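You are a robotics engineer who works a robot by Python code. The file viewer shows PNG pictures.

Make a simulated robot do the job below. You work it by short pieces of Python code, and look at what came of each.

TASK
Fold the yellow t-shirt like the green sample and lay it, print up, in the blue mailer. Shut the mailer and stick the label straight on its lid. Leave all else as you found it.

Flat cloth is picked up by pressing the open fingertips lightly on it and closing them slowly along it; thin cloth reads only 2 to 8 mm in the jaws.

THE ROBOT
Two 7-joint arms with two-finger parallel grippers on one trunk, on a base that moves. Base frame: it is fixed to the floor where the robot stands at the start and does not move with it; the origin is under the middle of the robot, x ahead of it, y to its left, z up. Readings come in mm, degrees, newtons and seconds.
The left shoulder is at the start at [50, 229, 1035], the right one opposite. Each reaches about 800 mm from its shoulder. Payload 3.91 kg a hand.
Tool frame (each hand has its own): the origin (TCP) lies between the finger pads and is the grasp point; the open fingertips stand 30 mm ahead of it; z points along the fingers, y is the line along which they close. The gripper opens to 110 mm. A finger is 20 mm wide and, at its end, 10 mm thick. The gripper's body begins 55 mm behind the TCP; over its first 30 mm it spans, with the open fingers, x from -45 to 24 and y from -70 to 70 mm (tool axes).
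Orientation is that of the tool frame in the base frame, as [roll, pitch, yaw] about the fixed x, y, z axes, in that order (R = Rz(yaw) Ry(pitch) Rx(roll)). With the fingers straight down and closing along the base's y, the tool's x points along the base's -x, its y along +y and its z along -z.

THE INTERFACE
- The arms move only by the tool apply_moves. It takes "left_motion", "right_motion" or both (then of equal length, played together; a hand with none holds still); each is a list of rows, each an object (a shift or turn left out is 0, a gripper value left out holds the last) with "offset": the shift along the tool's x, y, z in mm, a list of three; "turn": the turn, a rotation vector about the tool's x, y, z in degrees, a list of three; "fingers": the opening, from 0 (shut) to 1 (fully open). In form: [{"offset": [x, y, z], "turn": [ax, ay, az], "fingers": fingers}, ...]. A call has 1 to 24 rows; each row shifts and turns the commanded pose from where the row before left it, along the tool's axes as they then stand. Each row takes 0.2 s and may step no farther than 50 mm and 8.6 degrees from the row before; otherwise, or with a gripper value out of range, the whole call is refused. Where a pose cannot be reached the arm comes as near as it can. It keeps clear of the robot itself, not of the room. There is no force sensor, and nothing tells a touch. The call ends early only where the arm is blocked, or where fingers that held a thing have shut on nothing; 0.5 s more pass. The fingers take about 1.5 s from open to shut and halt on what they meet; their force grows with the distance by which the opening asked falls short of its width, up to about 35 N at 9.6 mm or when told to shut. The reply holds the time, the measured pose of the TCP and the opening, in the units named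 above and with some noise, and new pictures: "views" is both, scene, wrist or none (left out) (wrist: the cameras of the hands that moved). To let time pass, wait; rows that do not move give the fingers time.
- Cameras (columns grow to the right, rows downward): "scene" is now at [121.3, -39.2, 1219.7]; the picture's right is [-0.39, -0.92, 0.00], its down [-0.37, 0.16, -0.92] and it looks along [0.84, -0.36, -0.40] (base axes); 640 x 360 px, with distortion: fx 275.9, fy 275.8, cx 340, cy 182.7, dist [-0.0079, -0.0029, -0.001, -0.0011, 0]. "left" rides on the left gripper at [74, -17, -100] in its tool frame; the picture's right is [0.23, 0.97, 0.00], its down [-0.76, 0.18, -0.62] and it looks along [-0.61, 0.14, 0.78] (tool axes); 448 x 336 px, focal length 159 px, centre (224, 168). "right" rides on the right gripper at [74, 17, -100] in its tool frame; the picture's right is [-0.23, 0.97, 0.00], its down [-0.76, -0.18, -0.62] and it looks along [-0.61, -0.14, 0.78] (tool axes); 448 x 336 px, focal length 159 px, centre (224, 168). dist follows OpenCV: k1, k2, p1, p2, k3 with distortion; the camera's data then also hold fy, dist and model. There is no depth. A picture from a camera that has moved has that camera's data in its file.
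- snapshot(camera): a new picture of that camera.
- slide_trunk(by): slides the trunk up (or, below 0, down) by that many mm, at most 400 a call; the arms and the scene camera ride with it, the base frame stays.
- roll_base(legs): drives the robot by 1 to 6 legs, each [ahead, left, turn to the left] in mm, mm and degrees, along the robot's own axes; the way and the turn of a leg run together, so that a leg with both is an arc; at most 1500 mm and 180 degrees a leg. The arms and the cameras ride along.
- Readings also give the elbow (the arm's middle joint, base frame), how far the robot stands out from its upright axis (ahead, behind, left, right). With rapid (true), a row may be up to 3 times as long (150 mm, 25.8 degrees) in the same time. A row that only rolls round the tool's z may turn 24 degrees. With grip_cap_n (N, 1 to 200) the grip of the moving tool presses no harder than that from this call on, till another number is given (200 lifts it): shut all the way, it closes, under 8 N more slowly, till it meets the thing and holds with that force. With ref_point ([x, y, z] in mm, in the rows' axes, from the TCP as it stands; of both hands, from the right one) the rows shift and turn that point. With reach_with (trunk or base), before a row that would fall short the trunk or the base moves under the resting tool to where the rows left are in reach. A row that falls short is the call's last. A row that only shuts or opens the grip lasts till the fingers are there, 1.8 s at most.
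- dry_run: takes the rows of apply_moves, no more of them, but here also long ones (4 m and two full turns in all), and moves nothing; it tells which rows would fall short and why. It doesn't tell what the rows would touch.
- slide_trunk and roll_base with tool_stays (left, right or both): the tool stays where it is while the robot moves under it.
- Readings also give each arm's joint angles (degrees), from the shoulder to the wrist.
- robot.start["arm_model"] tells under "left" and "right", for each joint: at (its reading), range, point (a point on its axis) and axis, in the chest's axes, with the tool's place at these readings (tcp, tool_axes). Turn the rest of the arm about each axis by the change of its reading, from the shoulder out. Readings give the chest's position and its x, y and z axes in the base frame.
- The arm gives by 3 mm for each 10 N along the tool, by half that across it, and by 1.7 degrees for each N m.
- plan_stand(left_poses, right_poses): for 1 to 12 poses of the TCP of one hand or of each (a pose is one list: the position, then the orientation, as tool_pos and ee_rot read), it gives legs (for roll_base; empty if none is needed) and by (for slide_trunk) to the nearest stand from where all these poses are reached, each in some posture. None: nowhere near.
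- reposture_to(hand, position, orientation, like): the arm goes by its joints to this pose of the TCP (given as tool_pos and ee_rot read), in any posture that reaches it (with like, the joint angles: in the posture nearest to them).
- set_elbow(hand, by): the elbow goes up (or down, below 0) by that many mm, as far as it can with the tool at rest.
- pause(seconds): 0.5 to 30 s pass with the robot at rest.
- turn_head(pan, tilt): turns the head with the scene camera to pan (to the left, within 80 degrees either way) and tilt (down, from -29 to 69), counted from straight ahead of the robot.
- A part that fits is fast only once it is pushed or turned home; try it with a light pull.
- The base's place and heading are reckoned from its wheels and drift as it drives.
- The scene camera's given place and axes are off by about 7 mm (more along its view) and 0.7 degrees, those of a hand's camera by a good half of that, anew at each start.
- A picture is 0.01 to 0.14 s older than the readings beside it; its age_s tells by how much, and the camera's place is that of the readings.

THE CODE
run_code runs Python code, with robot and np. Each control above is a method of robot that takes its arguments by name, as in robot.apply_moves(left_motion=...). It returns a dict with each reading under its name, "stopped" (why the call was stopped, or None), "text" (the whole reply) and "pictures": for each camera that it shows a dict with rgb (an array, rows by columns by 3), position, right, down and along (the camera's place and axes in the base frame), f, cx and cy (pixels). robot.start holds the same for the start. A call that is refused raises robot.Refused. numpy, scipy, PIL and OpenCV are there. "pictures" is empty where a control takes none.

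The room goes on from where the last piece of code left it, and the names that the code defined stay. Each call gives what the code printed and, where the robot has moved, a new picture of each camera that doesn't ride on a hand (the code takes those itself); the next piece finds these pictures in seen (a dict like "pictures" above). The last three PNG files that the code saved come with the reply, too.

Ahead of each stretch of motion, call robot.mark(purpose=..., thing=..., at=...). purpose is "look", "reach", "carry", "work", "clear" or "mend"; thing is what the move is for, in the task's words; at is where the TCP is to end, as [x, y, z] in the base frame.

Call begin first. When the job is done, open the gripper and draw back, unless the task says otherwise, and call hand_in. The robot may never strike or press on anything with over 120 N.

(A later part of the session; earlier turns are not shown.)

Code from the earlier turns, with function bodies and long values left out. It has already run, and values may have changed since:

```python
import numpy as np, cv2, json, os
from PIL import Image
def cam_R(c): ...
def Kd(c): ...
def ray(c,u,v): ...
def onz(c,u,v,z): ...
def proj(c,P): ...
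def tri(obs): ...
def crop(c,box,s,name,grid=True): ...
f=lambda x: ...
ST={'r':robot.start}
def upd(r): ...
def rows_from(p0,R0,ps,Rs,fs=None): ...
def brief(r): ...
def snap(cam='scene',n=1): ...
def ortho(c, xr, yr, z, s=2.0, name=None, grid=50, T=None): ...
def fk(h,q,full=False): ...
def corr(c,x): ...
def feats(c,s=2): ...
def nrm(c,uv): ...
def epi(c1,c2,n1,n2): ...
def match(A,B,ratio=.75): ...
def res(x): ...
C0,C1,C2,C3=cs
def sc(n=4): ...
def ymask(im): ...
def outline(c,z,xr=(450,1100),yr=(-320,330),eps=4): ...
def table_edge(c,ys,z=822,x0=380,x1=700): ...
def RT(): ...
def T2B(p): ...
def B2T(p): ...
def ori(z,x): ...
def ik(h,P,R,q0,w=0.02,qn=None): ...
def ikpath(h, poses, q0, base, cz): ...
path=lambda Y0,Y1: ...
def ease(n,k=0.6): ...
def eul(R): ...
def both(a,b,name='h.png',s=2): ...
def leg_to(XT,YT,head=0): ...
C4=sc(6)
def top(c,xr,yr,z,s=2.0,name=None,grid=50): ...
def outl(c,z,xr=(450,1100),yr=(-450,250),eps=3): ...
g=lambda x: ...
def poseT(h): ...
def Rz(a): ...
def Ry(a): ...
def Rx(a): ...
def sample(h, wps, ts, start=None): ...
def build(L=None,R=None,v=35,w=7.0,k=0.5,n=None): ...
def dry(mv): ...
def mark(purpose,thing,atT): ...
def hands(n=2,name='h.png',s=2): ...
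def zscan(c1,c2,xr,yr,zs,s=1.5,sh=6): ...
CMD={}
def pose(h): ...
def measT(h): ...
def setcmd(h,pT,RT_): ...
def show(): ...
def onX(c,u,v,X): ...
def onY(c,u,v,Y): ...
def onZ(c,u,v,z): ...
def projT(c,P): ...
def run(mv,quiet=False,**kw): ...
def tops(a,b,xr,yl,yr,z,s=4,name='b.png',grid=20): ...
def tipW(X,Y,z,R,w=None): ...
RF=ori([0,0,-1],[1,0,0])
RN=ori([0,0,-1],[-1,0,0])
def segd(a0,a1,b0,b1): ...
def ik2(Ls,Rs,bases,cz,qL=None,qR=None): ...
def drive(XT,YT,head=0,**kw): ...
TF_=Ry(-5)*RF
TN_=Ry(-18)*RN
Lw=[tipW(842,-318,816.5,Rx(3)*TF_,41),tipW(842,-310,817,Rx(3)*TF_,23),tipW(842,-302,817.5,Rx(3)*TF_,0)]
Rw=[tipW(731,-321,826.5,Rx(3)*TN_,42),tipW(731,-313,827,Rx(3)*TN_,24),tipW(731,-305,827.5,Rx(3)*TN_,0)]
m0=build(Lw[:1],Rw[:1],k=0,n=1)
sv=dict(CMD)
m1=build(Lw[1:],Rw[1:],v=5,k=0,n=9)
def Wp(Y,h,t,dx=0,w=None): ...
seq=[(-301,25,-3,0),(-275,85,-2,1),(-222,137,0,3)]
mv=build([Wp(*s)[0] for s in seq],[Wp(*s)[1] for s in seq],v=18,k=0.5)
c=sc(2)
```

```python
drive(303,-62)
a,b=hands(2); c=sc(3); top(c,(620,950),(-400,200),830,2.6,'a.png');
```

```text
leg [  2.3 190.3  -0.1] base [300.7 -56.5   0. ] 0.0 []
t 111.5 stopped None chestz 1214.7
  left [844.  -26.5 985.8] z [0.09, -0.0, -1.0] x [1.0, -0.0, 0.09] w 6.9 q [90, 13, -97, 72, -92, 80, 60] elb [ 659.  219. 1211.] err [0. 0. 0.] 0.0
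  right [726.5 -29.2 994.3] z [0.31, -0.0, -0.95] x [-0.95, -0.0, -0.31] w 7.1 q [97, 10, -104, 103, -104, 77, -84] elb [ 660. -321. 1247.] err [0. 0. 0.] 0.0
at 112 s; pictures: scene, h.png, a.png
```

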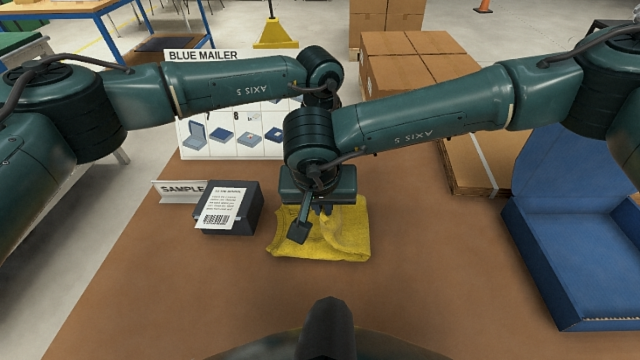

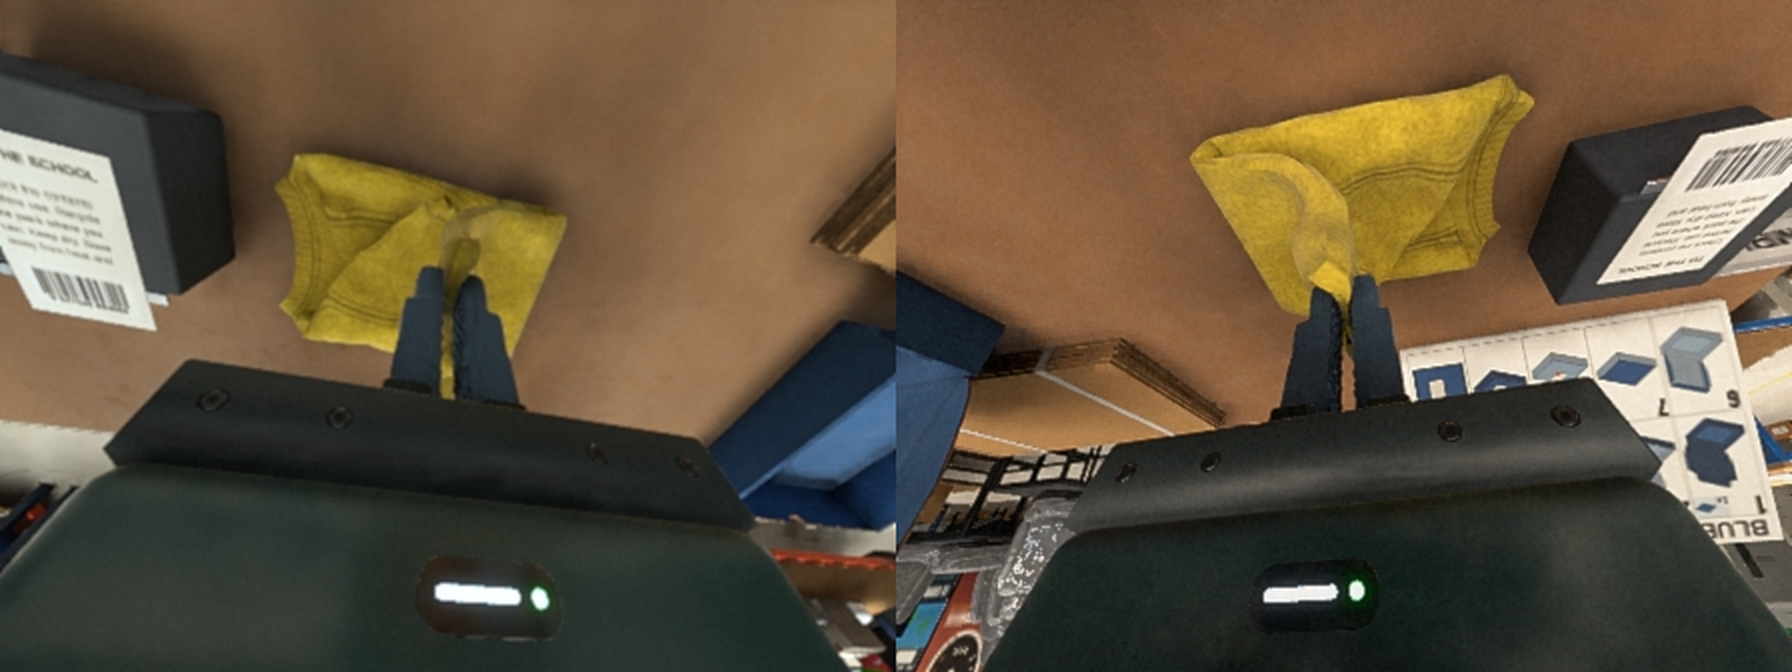

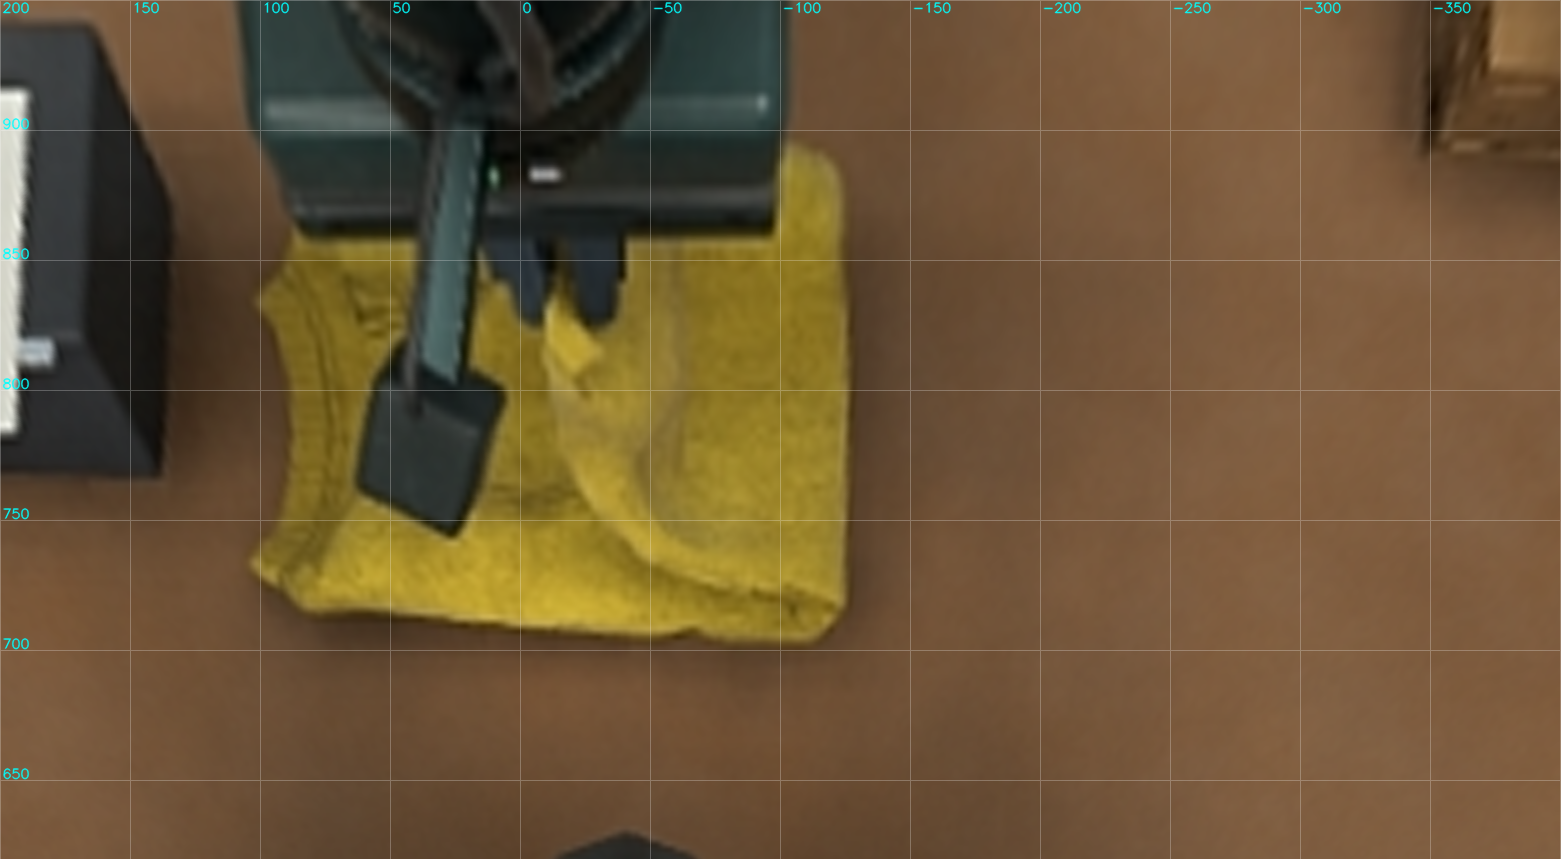

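```python
seq=[(5,104,5,7),(33,62,10,8),(48,28,13,9)]
mv=build([Wp(*s)[0] for s in seq],[Wp(*s)[1] for s in seq],v=14,k=0.5); dry(mv)
run(mv); a,b=hands(2); c=sc(3); top(c,(620,950),(-400,200),835,2.6,'a.png');
```

```text
13 rows: every row is in reach
13 rows
t 114.6 stopped None chestz 1214.7
  left [847.8  56.5 876.6] z [0.09, -0.22, -0.97] x [1.0, 0.02, 0.08] w 6.9 q [76, 28, -96, 75, -94, 62, 47] elb [ 625.  300. 1144.] err [-0.6  0.3  0.5] 0.3
  right [730.1  53.  885.2] z [0.31, -0.21, -0.93] x [-0.95, -0.06, -0.3] w 6.9 q [84, -16, -114, 71, -106, 80, -88] elb [ 643. -183. 1178.] err [-0.7  0.1  0.4] 0.4
at 115 s; pictures: scene, h.png, a.png
```

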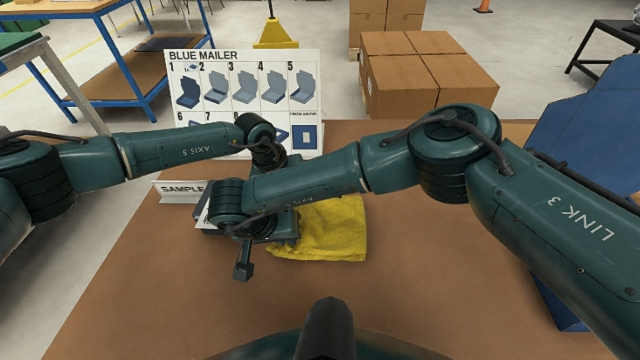

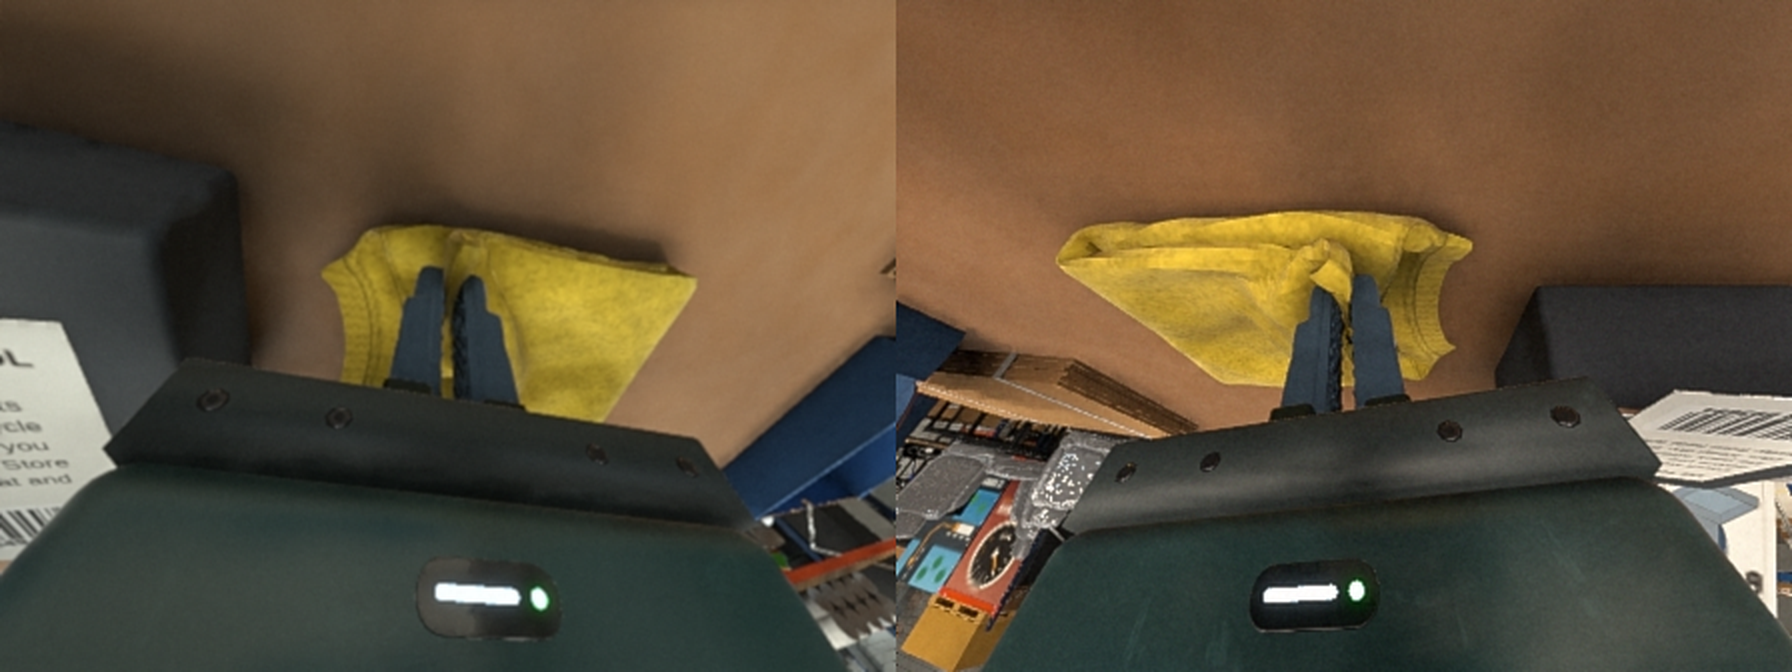

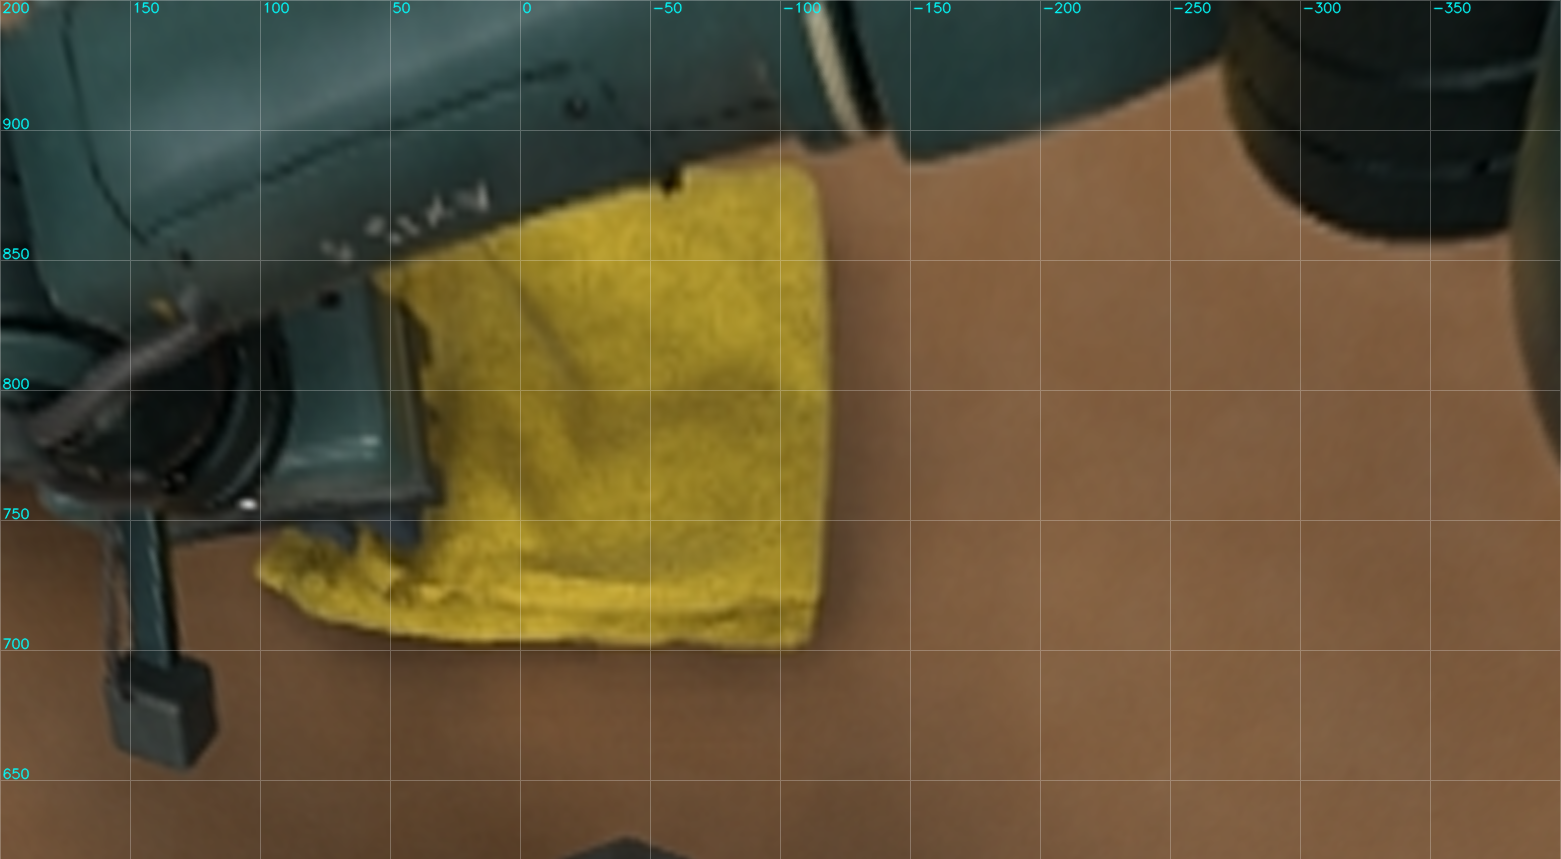

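```python
mark('clear','yellow t-shirt',[845,60,930])
seq=[(54,25,12,9,20),(66,20,8,9,22),(80,18,3,9,22),(90,19,0,9,22)]
m1=build([Wp(*s)[0] for s in seq],[Wp(*s)[1] for s in seq],v=5,k=0); dry(m1); run(m1,quiet=True)
seq=[(91,50,0,9,22),(40,95,0,6,36),(-25,100,0,3,40)]
m2=build([Wp(*s)[0] for s in seq],[Wp(*s)[1] for s in seq],v=22,k=0.4); dry(m2); run(m2)
a,b=hands(2); c=sc(3); top(c,(620,950),(-400,200),835,2.6,'a.png');
```

```text
8 rows: every row is in reach
10 rows: every row is in reach
10 rows
t 119.4 stopped None chestz 1213.4
  left [842.2 -23.9 948.9] z [0.09, 0.0, -1.0] x [1.0, 0.0, 0.09] w 39.3 q [86, 13, -99, 72, -95, 77, 60] elb [ 658.  220. 1191.] err [-0.2 -0.4  0. ] 0.1
  right [724.3 -26.3 957.7] z [0.31, 0.0, -0.95] x [-0.95, -0.0, -0.31] w 38.9 q [94, 8, -108, 102, -108, 74, -81] elb [ 662. -314. 1230.] err [-0.5  0.2  0.2] 0.4
at 119 s; pictures: scene, h.png, a.png
```

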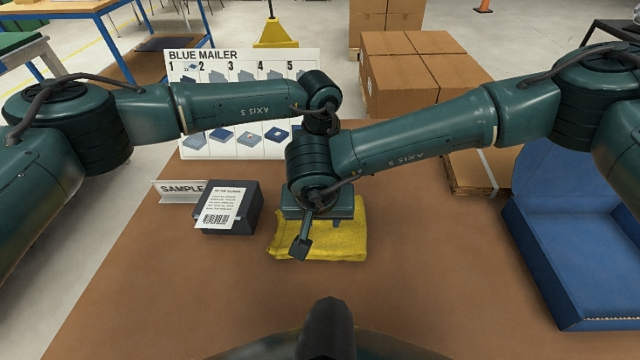

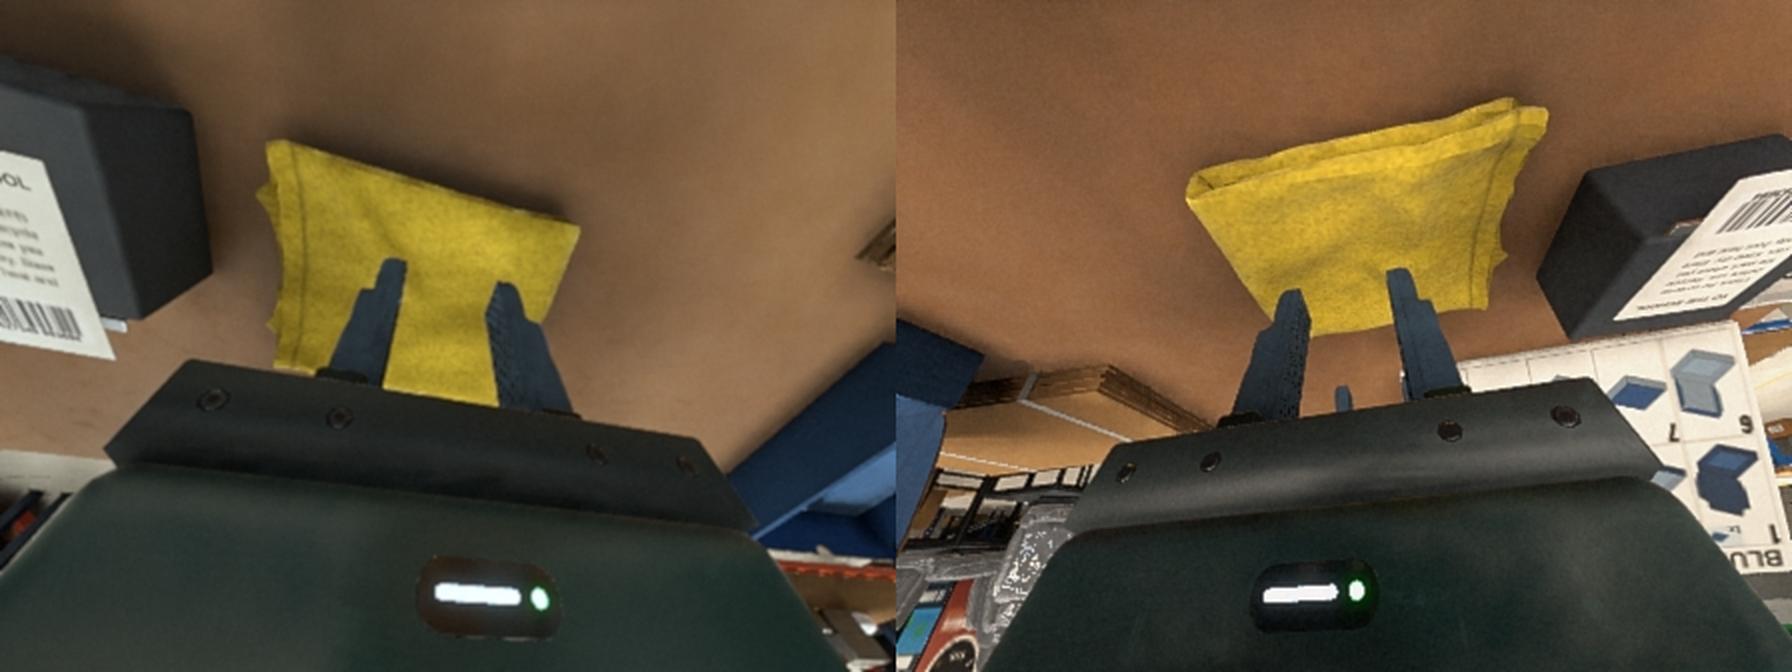

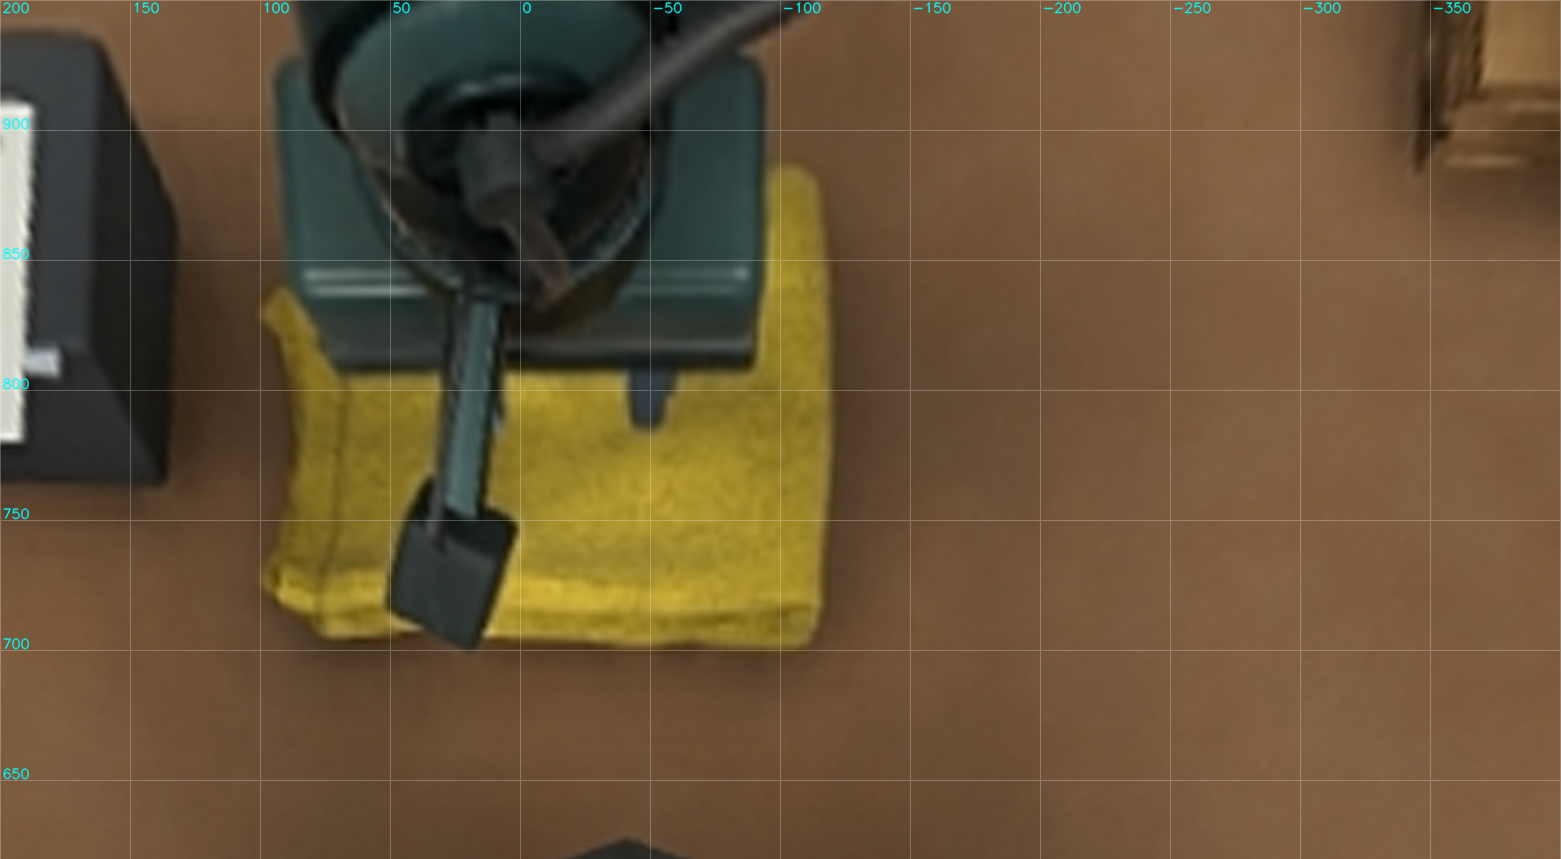

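```python
TF_=Ry(-9)*RF; TN_=Ry(-22)*RN
def Wq(X,Y,h,t,w=None): return tipW(X+54,Y+1.5,819+h,Rx(-t)*TF_,w),tipW(X-54,Y-1.5,829+h,Rx(-t)*TN_,w)
mark('reach','yellow t-shirt (folded end)',[790,-105,855])
seq=[(791,-80,80,-6,39),(792,-105,48,-10,39)]
mv=build([Wq(*s)[0] for s in seq],[Wq(*s)[1] for s in seq],v=20,k=0.5); dry(mv); run(mv)
a,b=hands(2)
top(a,(740,920),(-170,-10),838,5,'t1.png',20);top(b,(660,840),(-170,-10),845,5,'t2.png',20)
im=np.hstack([np.array(Image.open('t1.png')),np.array(Image.open('t2.png'))]);os.remove('t1.png');os.remove('t2.png');Image.fromarray(im).save('b.png')
```

```text
7 rows: every row is in reach
7 rows
t 121.3 stopped None chestz 1213.4
  left [ 841.2 -108.4  896.3] z [0.16, 0.17, -0.97] x [0.99, -0.03, 0.15] w 39.3 q [81, -10, -105, 49, -101, 79, 62] elb [ 649.   98. 1162.] err [-0.1  0.2  0.1] 0.2
  right [ 726.3 -110.9  904. ] z [0.37, 0.16, -0.91] x [-0.93, 0.06, -0.37] w 38.9 q [88, 28, -115, 115, -128, 60, -77] elb [ 634. -417. 1197.] err [-0.5  0.5 -0.4] 0.2
at 121 s; pictures: scene, h.png, b.png
```

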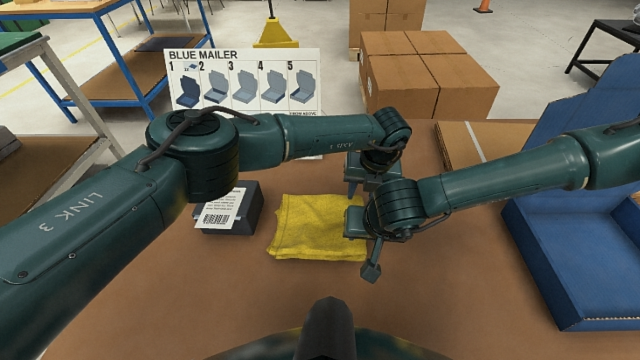

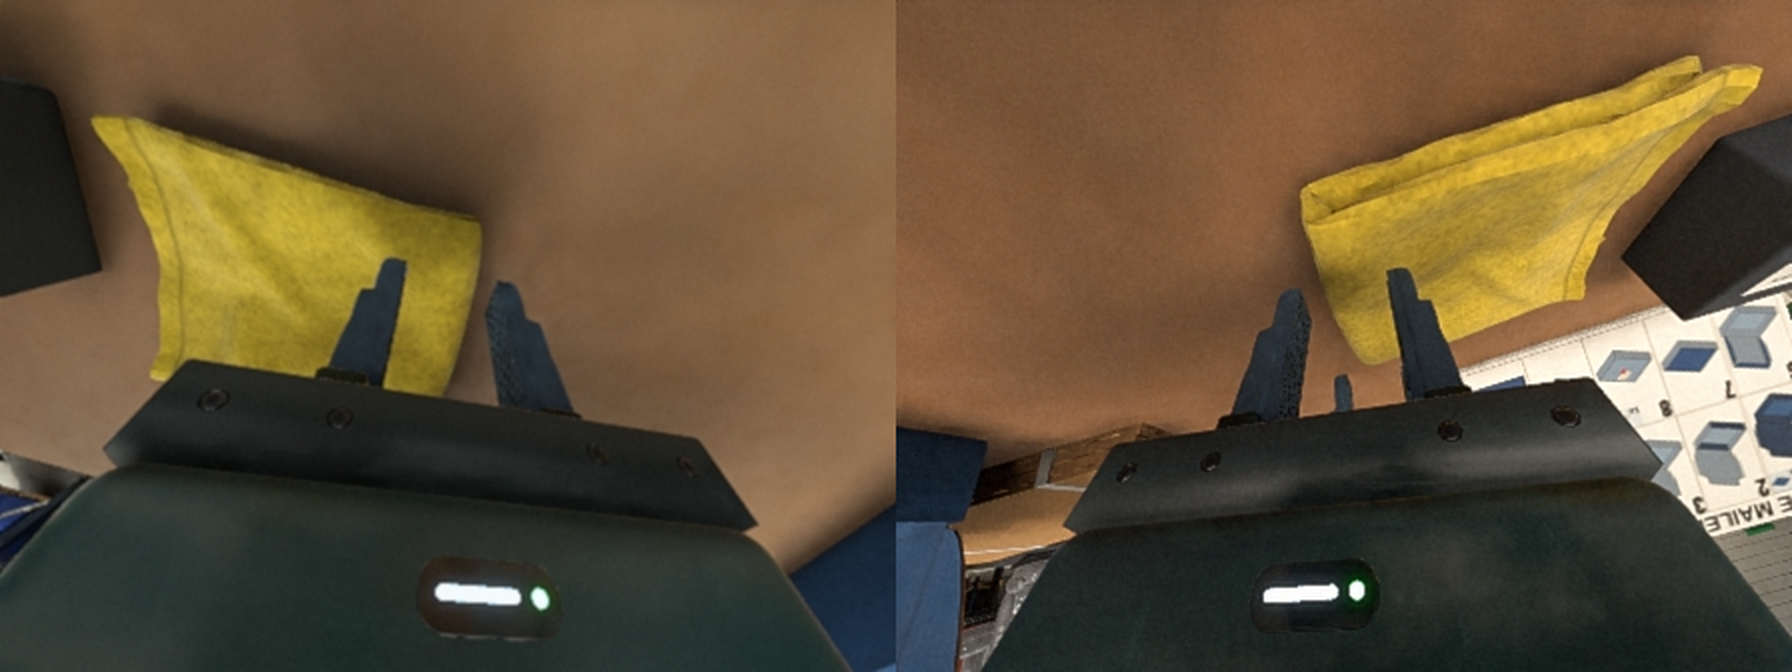

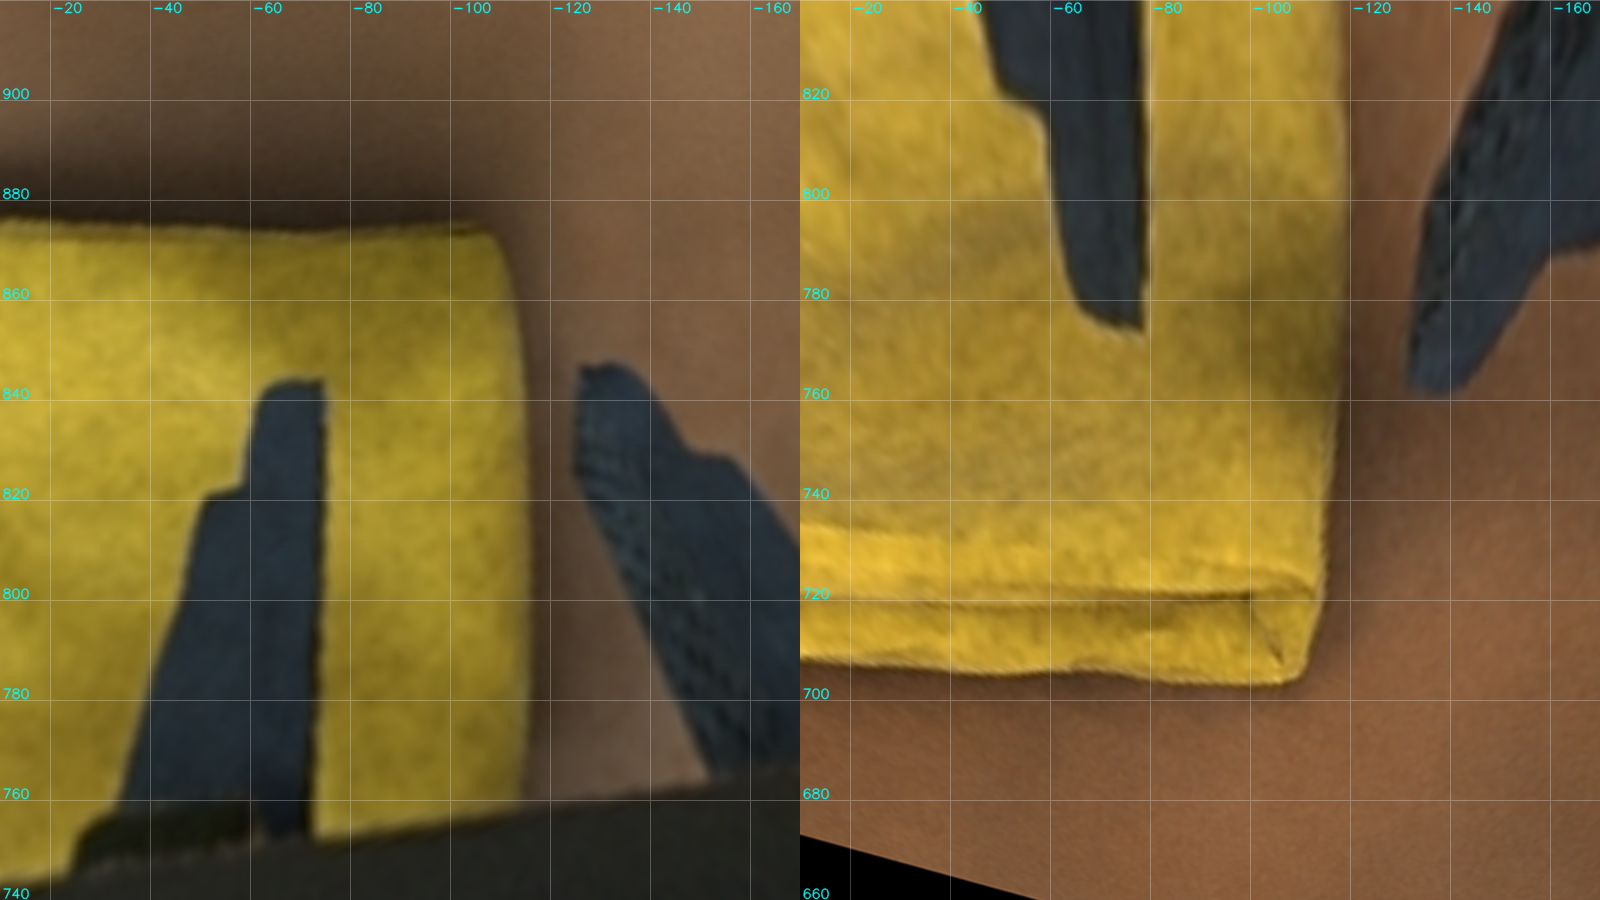

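```python
seq=[(792,-103,22,-10),(792,-103,4,-10)]
mv=build([Wq(*s)[0] for s in seq],[Wq(*s)[1] for s in seq],v=8,k=0.5); run(mv)
a,b=hands(2)
```

```text
8 rows
t 123.2 stopped None chestz 1213.4
  left [ 841.2 -106.7  853.3] z [0.16, 0.17, -0.97] x [0.99, -0.03, 0.15] w 39.3 q [76, -12, -107, 43, -103, 75, 60] elb [ 642.   87. 1137.] err [-0.1 -0.   1.1] 0.2
  right [ 727.  -109.1  860.7] z [0.38, 0.16, -0.91] x [-0.93, 0.06, -0.37] w 39.1 q [83, 26, -117, 110, -134, 58, -75] elb [ 635. -408. 1168.] err [0.2 0.3 0.3] 0.2
at 123 s; pictures: scene, h.png
```

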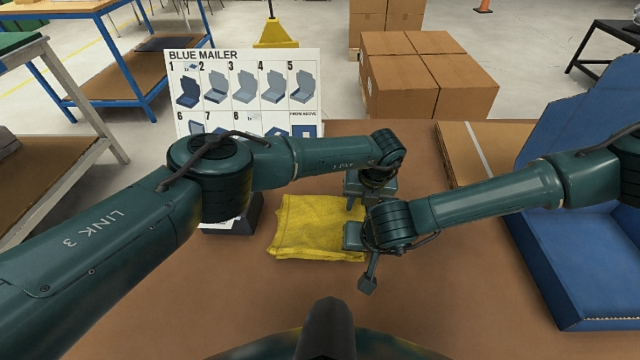

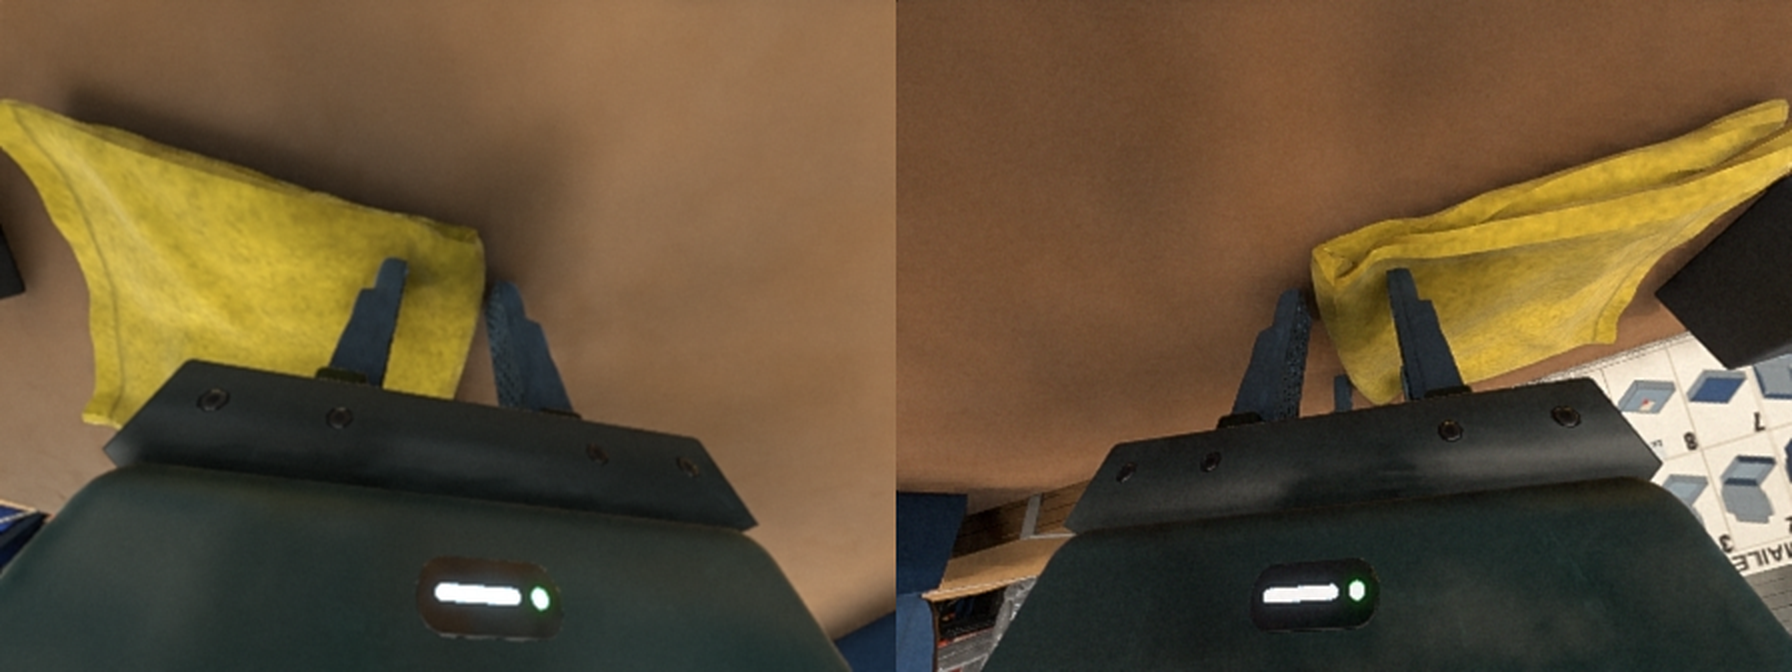

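```python
mark('carry','yellow t-shirt',[682,-520,870])
mv=build([Wq(792,-91,3.5,-10,0)[0]],[Wq(792,-91,2.5,-10,0)[1]],v=5,k=0,n=8)
for k in mv: mv[k].append({'fingers':0.0})
run(mv); a,b=hands(2)
```

```text
9 rows
t 125.1 stopped None chestz 1213.4
  left [841.1 -95.4 856.2] z [0.16, 0.17, -0.97] x [0.99, -0.03, 0.16] w 7.4 q [77, -9, -107, 47, -103, 75, 62] elb [ 646.  101. 1141.] err [-0.2 -0.8  4.5] 0.2
  right [728.  -97.9 861.7] z [0.38, 0.17, -0.91] x [-0.93, 0.07, -0.37] w 7.8 q [82, 24, -116, 109, -134, 58, -75] elb [ 638. -399. 1166.] err [ 1.2 -0.5  2.8] 0.3
at 125 s; pictures: scene, h.png
```

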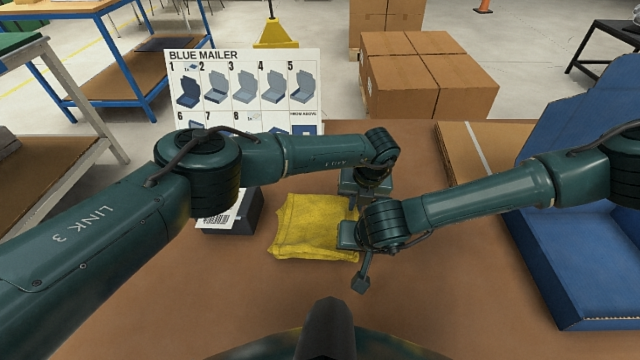

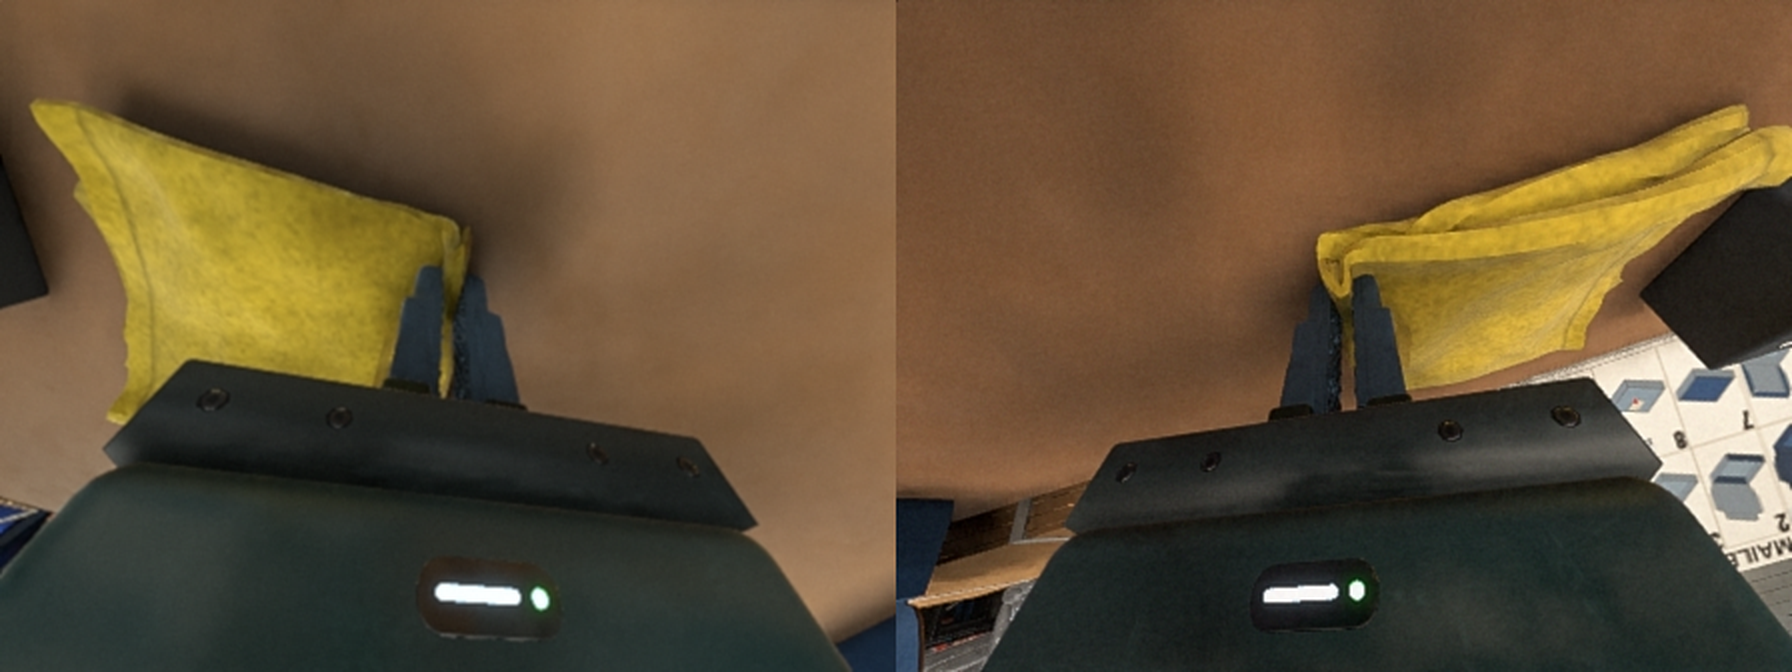

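```python
seq=[(790,-92,30,-9),(778,-95,130,-4),(752,-105,235,0),(735,-110,300,0)]
mv=build([Wq(*s)[0] for s in seq],[Wq(*s)[1] for s in seq],v=22,k=0.7); dry(mv); run(mv)
a,b=hands(2); c=sc(2); crop(c,(120,60,520,340),3.5,'a.png')
```

```text
20 rows: every row is in reach
20 rows
t 129.6 stopped None chestz 1214.0
  left [ 784.  -108.2 1148.4] z [0.15, 0.0, -0.99] x [0.99, -0.0, 0.15] w 7.1 q [105, 4, -87, 76, -85, 95, 73] elb [ 652.  171. 1293.] err [-0.3  0.3 -0.2] 0.3
  right [ 669.2 -111.9 1156.5] z [0.38, 0.0, -0.93] x [-0.93, -0.0, -0.38] w 7.4 q [118, 28, -92, 124, -86, 88, -84] elb [ 604. -413. 1345.] err [-0.5 -0.4 -0.3] 0.2
at 130 s; pictures: scene, h.png, a.png
```

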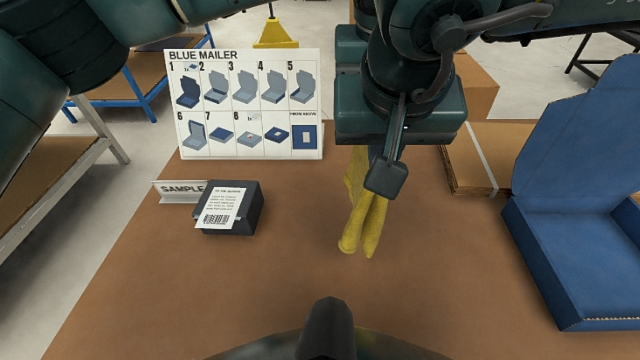

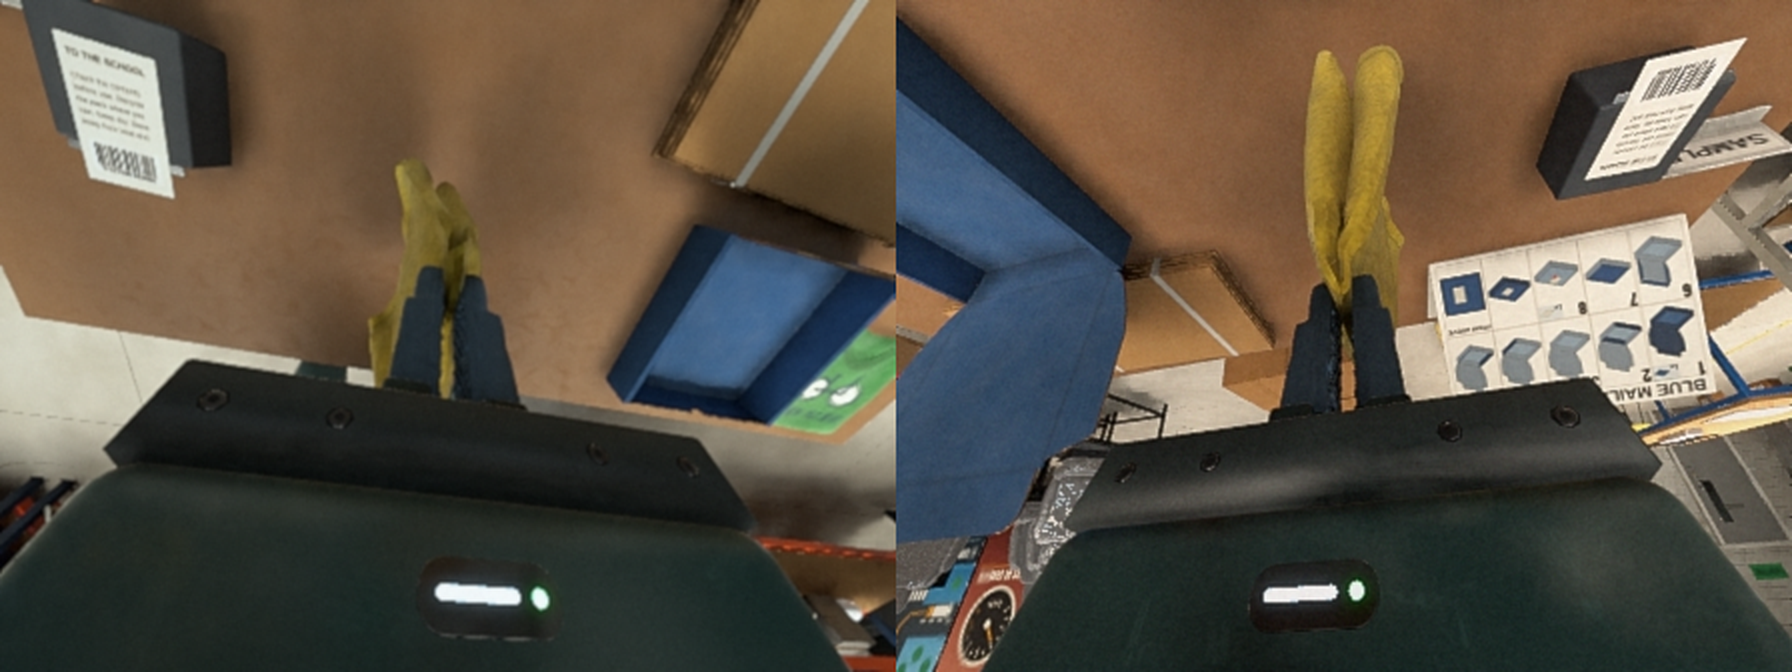

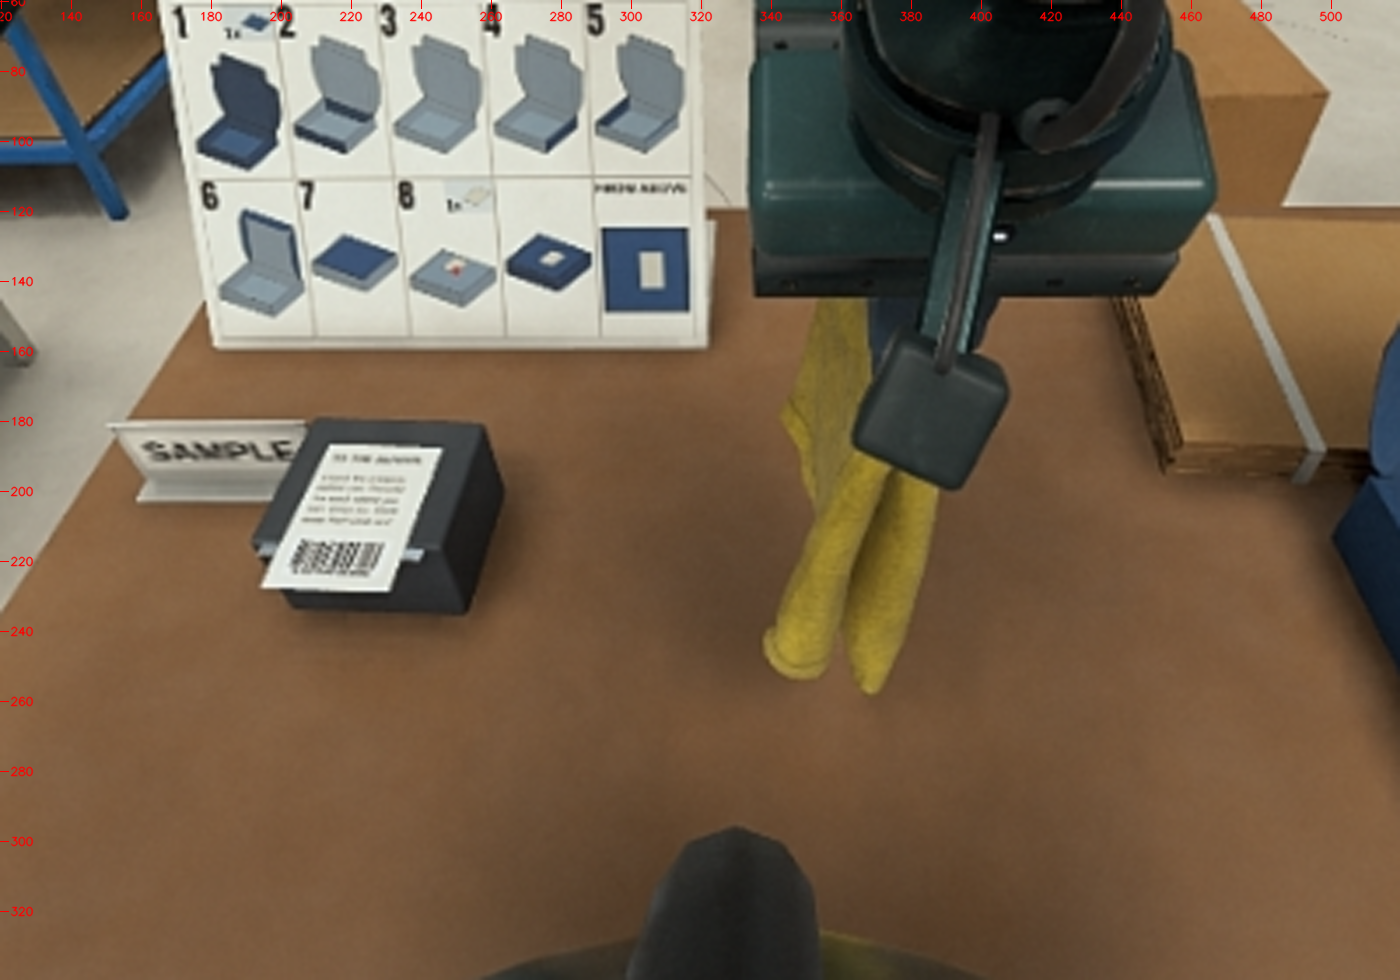

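```python
for nm,o_ in (('rack post foot',[(C0,1568,770),(C2,1355,596)]),('table leg',[(C0,1380,1028),(C2,1202,836)]),('rack post 2',[(C0,1912,520),(C2,1636,332)])):
    print(nm,[onZ(cc,f(u),f(v),0) for cc,u,v in o_])
for nm,o_ in {'FLtop':[(C0,1131,616),(C1,1524,693),(C2,966,596),(C3,1476,203),(C4,1584,842)],'FRtop':[(C0,1343,543),(C1,1826,674),(C2,1145,491),(C3,1786,164)],'BRtop':[(C0,1163,470),(C1,1618,505),(C2,986,413),(C4,1759,531)],'lidL':[(C0,975,256),(C1,1469,268),(C2,778,252),(C4,1608,213)]}.items():
    t=tri([(cc,f(u),f(v)) for cc,u,v in o_]); print(nm,B2T(t[0]),t[1])
print(ST['r']['stands out'])
```

```text
rack post foot [array([  698.2, -1895. ,     0. ]), array([  691.5, -1889.8,     0. ])]
table leg [array([  537.5, -1000.8,     0. ]), array([ 541.6, -996. ,    0. ])]
rack post 2 [array([  725.9, -4597. ,     0. ]), array([  713.6, -4561.1,     0. ])]
FLtop [ 567.3 -461.7  884.1] [1.1, 2.1, 2.2, 0.5, 1.1]
FRtop [ 561.3 -723.   890.9] [1.8, 1.2, 2.5, 2.0]
BRtop [ 834.9 -731.8  884.5] [0.9, 0.6, 0.9, 0.4]
lidL [ 842.  -476.3 1145.7] [0.9, 1.4, 2.9, 1.5]
[560.0, 300.0, 300.0, 410.0]
at 130 s; pictures: none, as the robot has not moved
```

```python
drive(247,-636)
a,b=hands(2); c=sc(4); crop(c,(0,0,640,360),2.5,'a.png')
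top(c,(480,900),(-1020,-400),884,2.5,'b.png',20);
```

```text
leg [ -53.6 -579.8    0. ] base [ 250.8 -648.7    0. ] 0.3 []
t 135.6 stopped None chestz 1214.0
  left [ 730.5 -695.5 1148.4] z [0.15, 0.0, -0.99] x [0.99, -0.0, 0.15] w 7.1 q [104, 4, -87, 76, -85, 95, 73] elb [ 599. -418. 1293.] err [0. 0. 0.] 0.0
  right [ 615.8 -699.2 1156.2] z [0.38, 0.0, -0.93] x [-0.93, -0.0, -0.38] w 7.4 q [118, 28, -92, 124, -86, 88, -84] elb [  551. -1000.  1345.] err [0. 0. 0.] 0.0
at 136 s; pictures: scene, h.png, a.png, b.png
```

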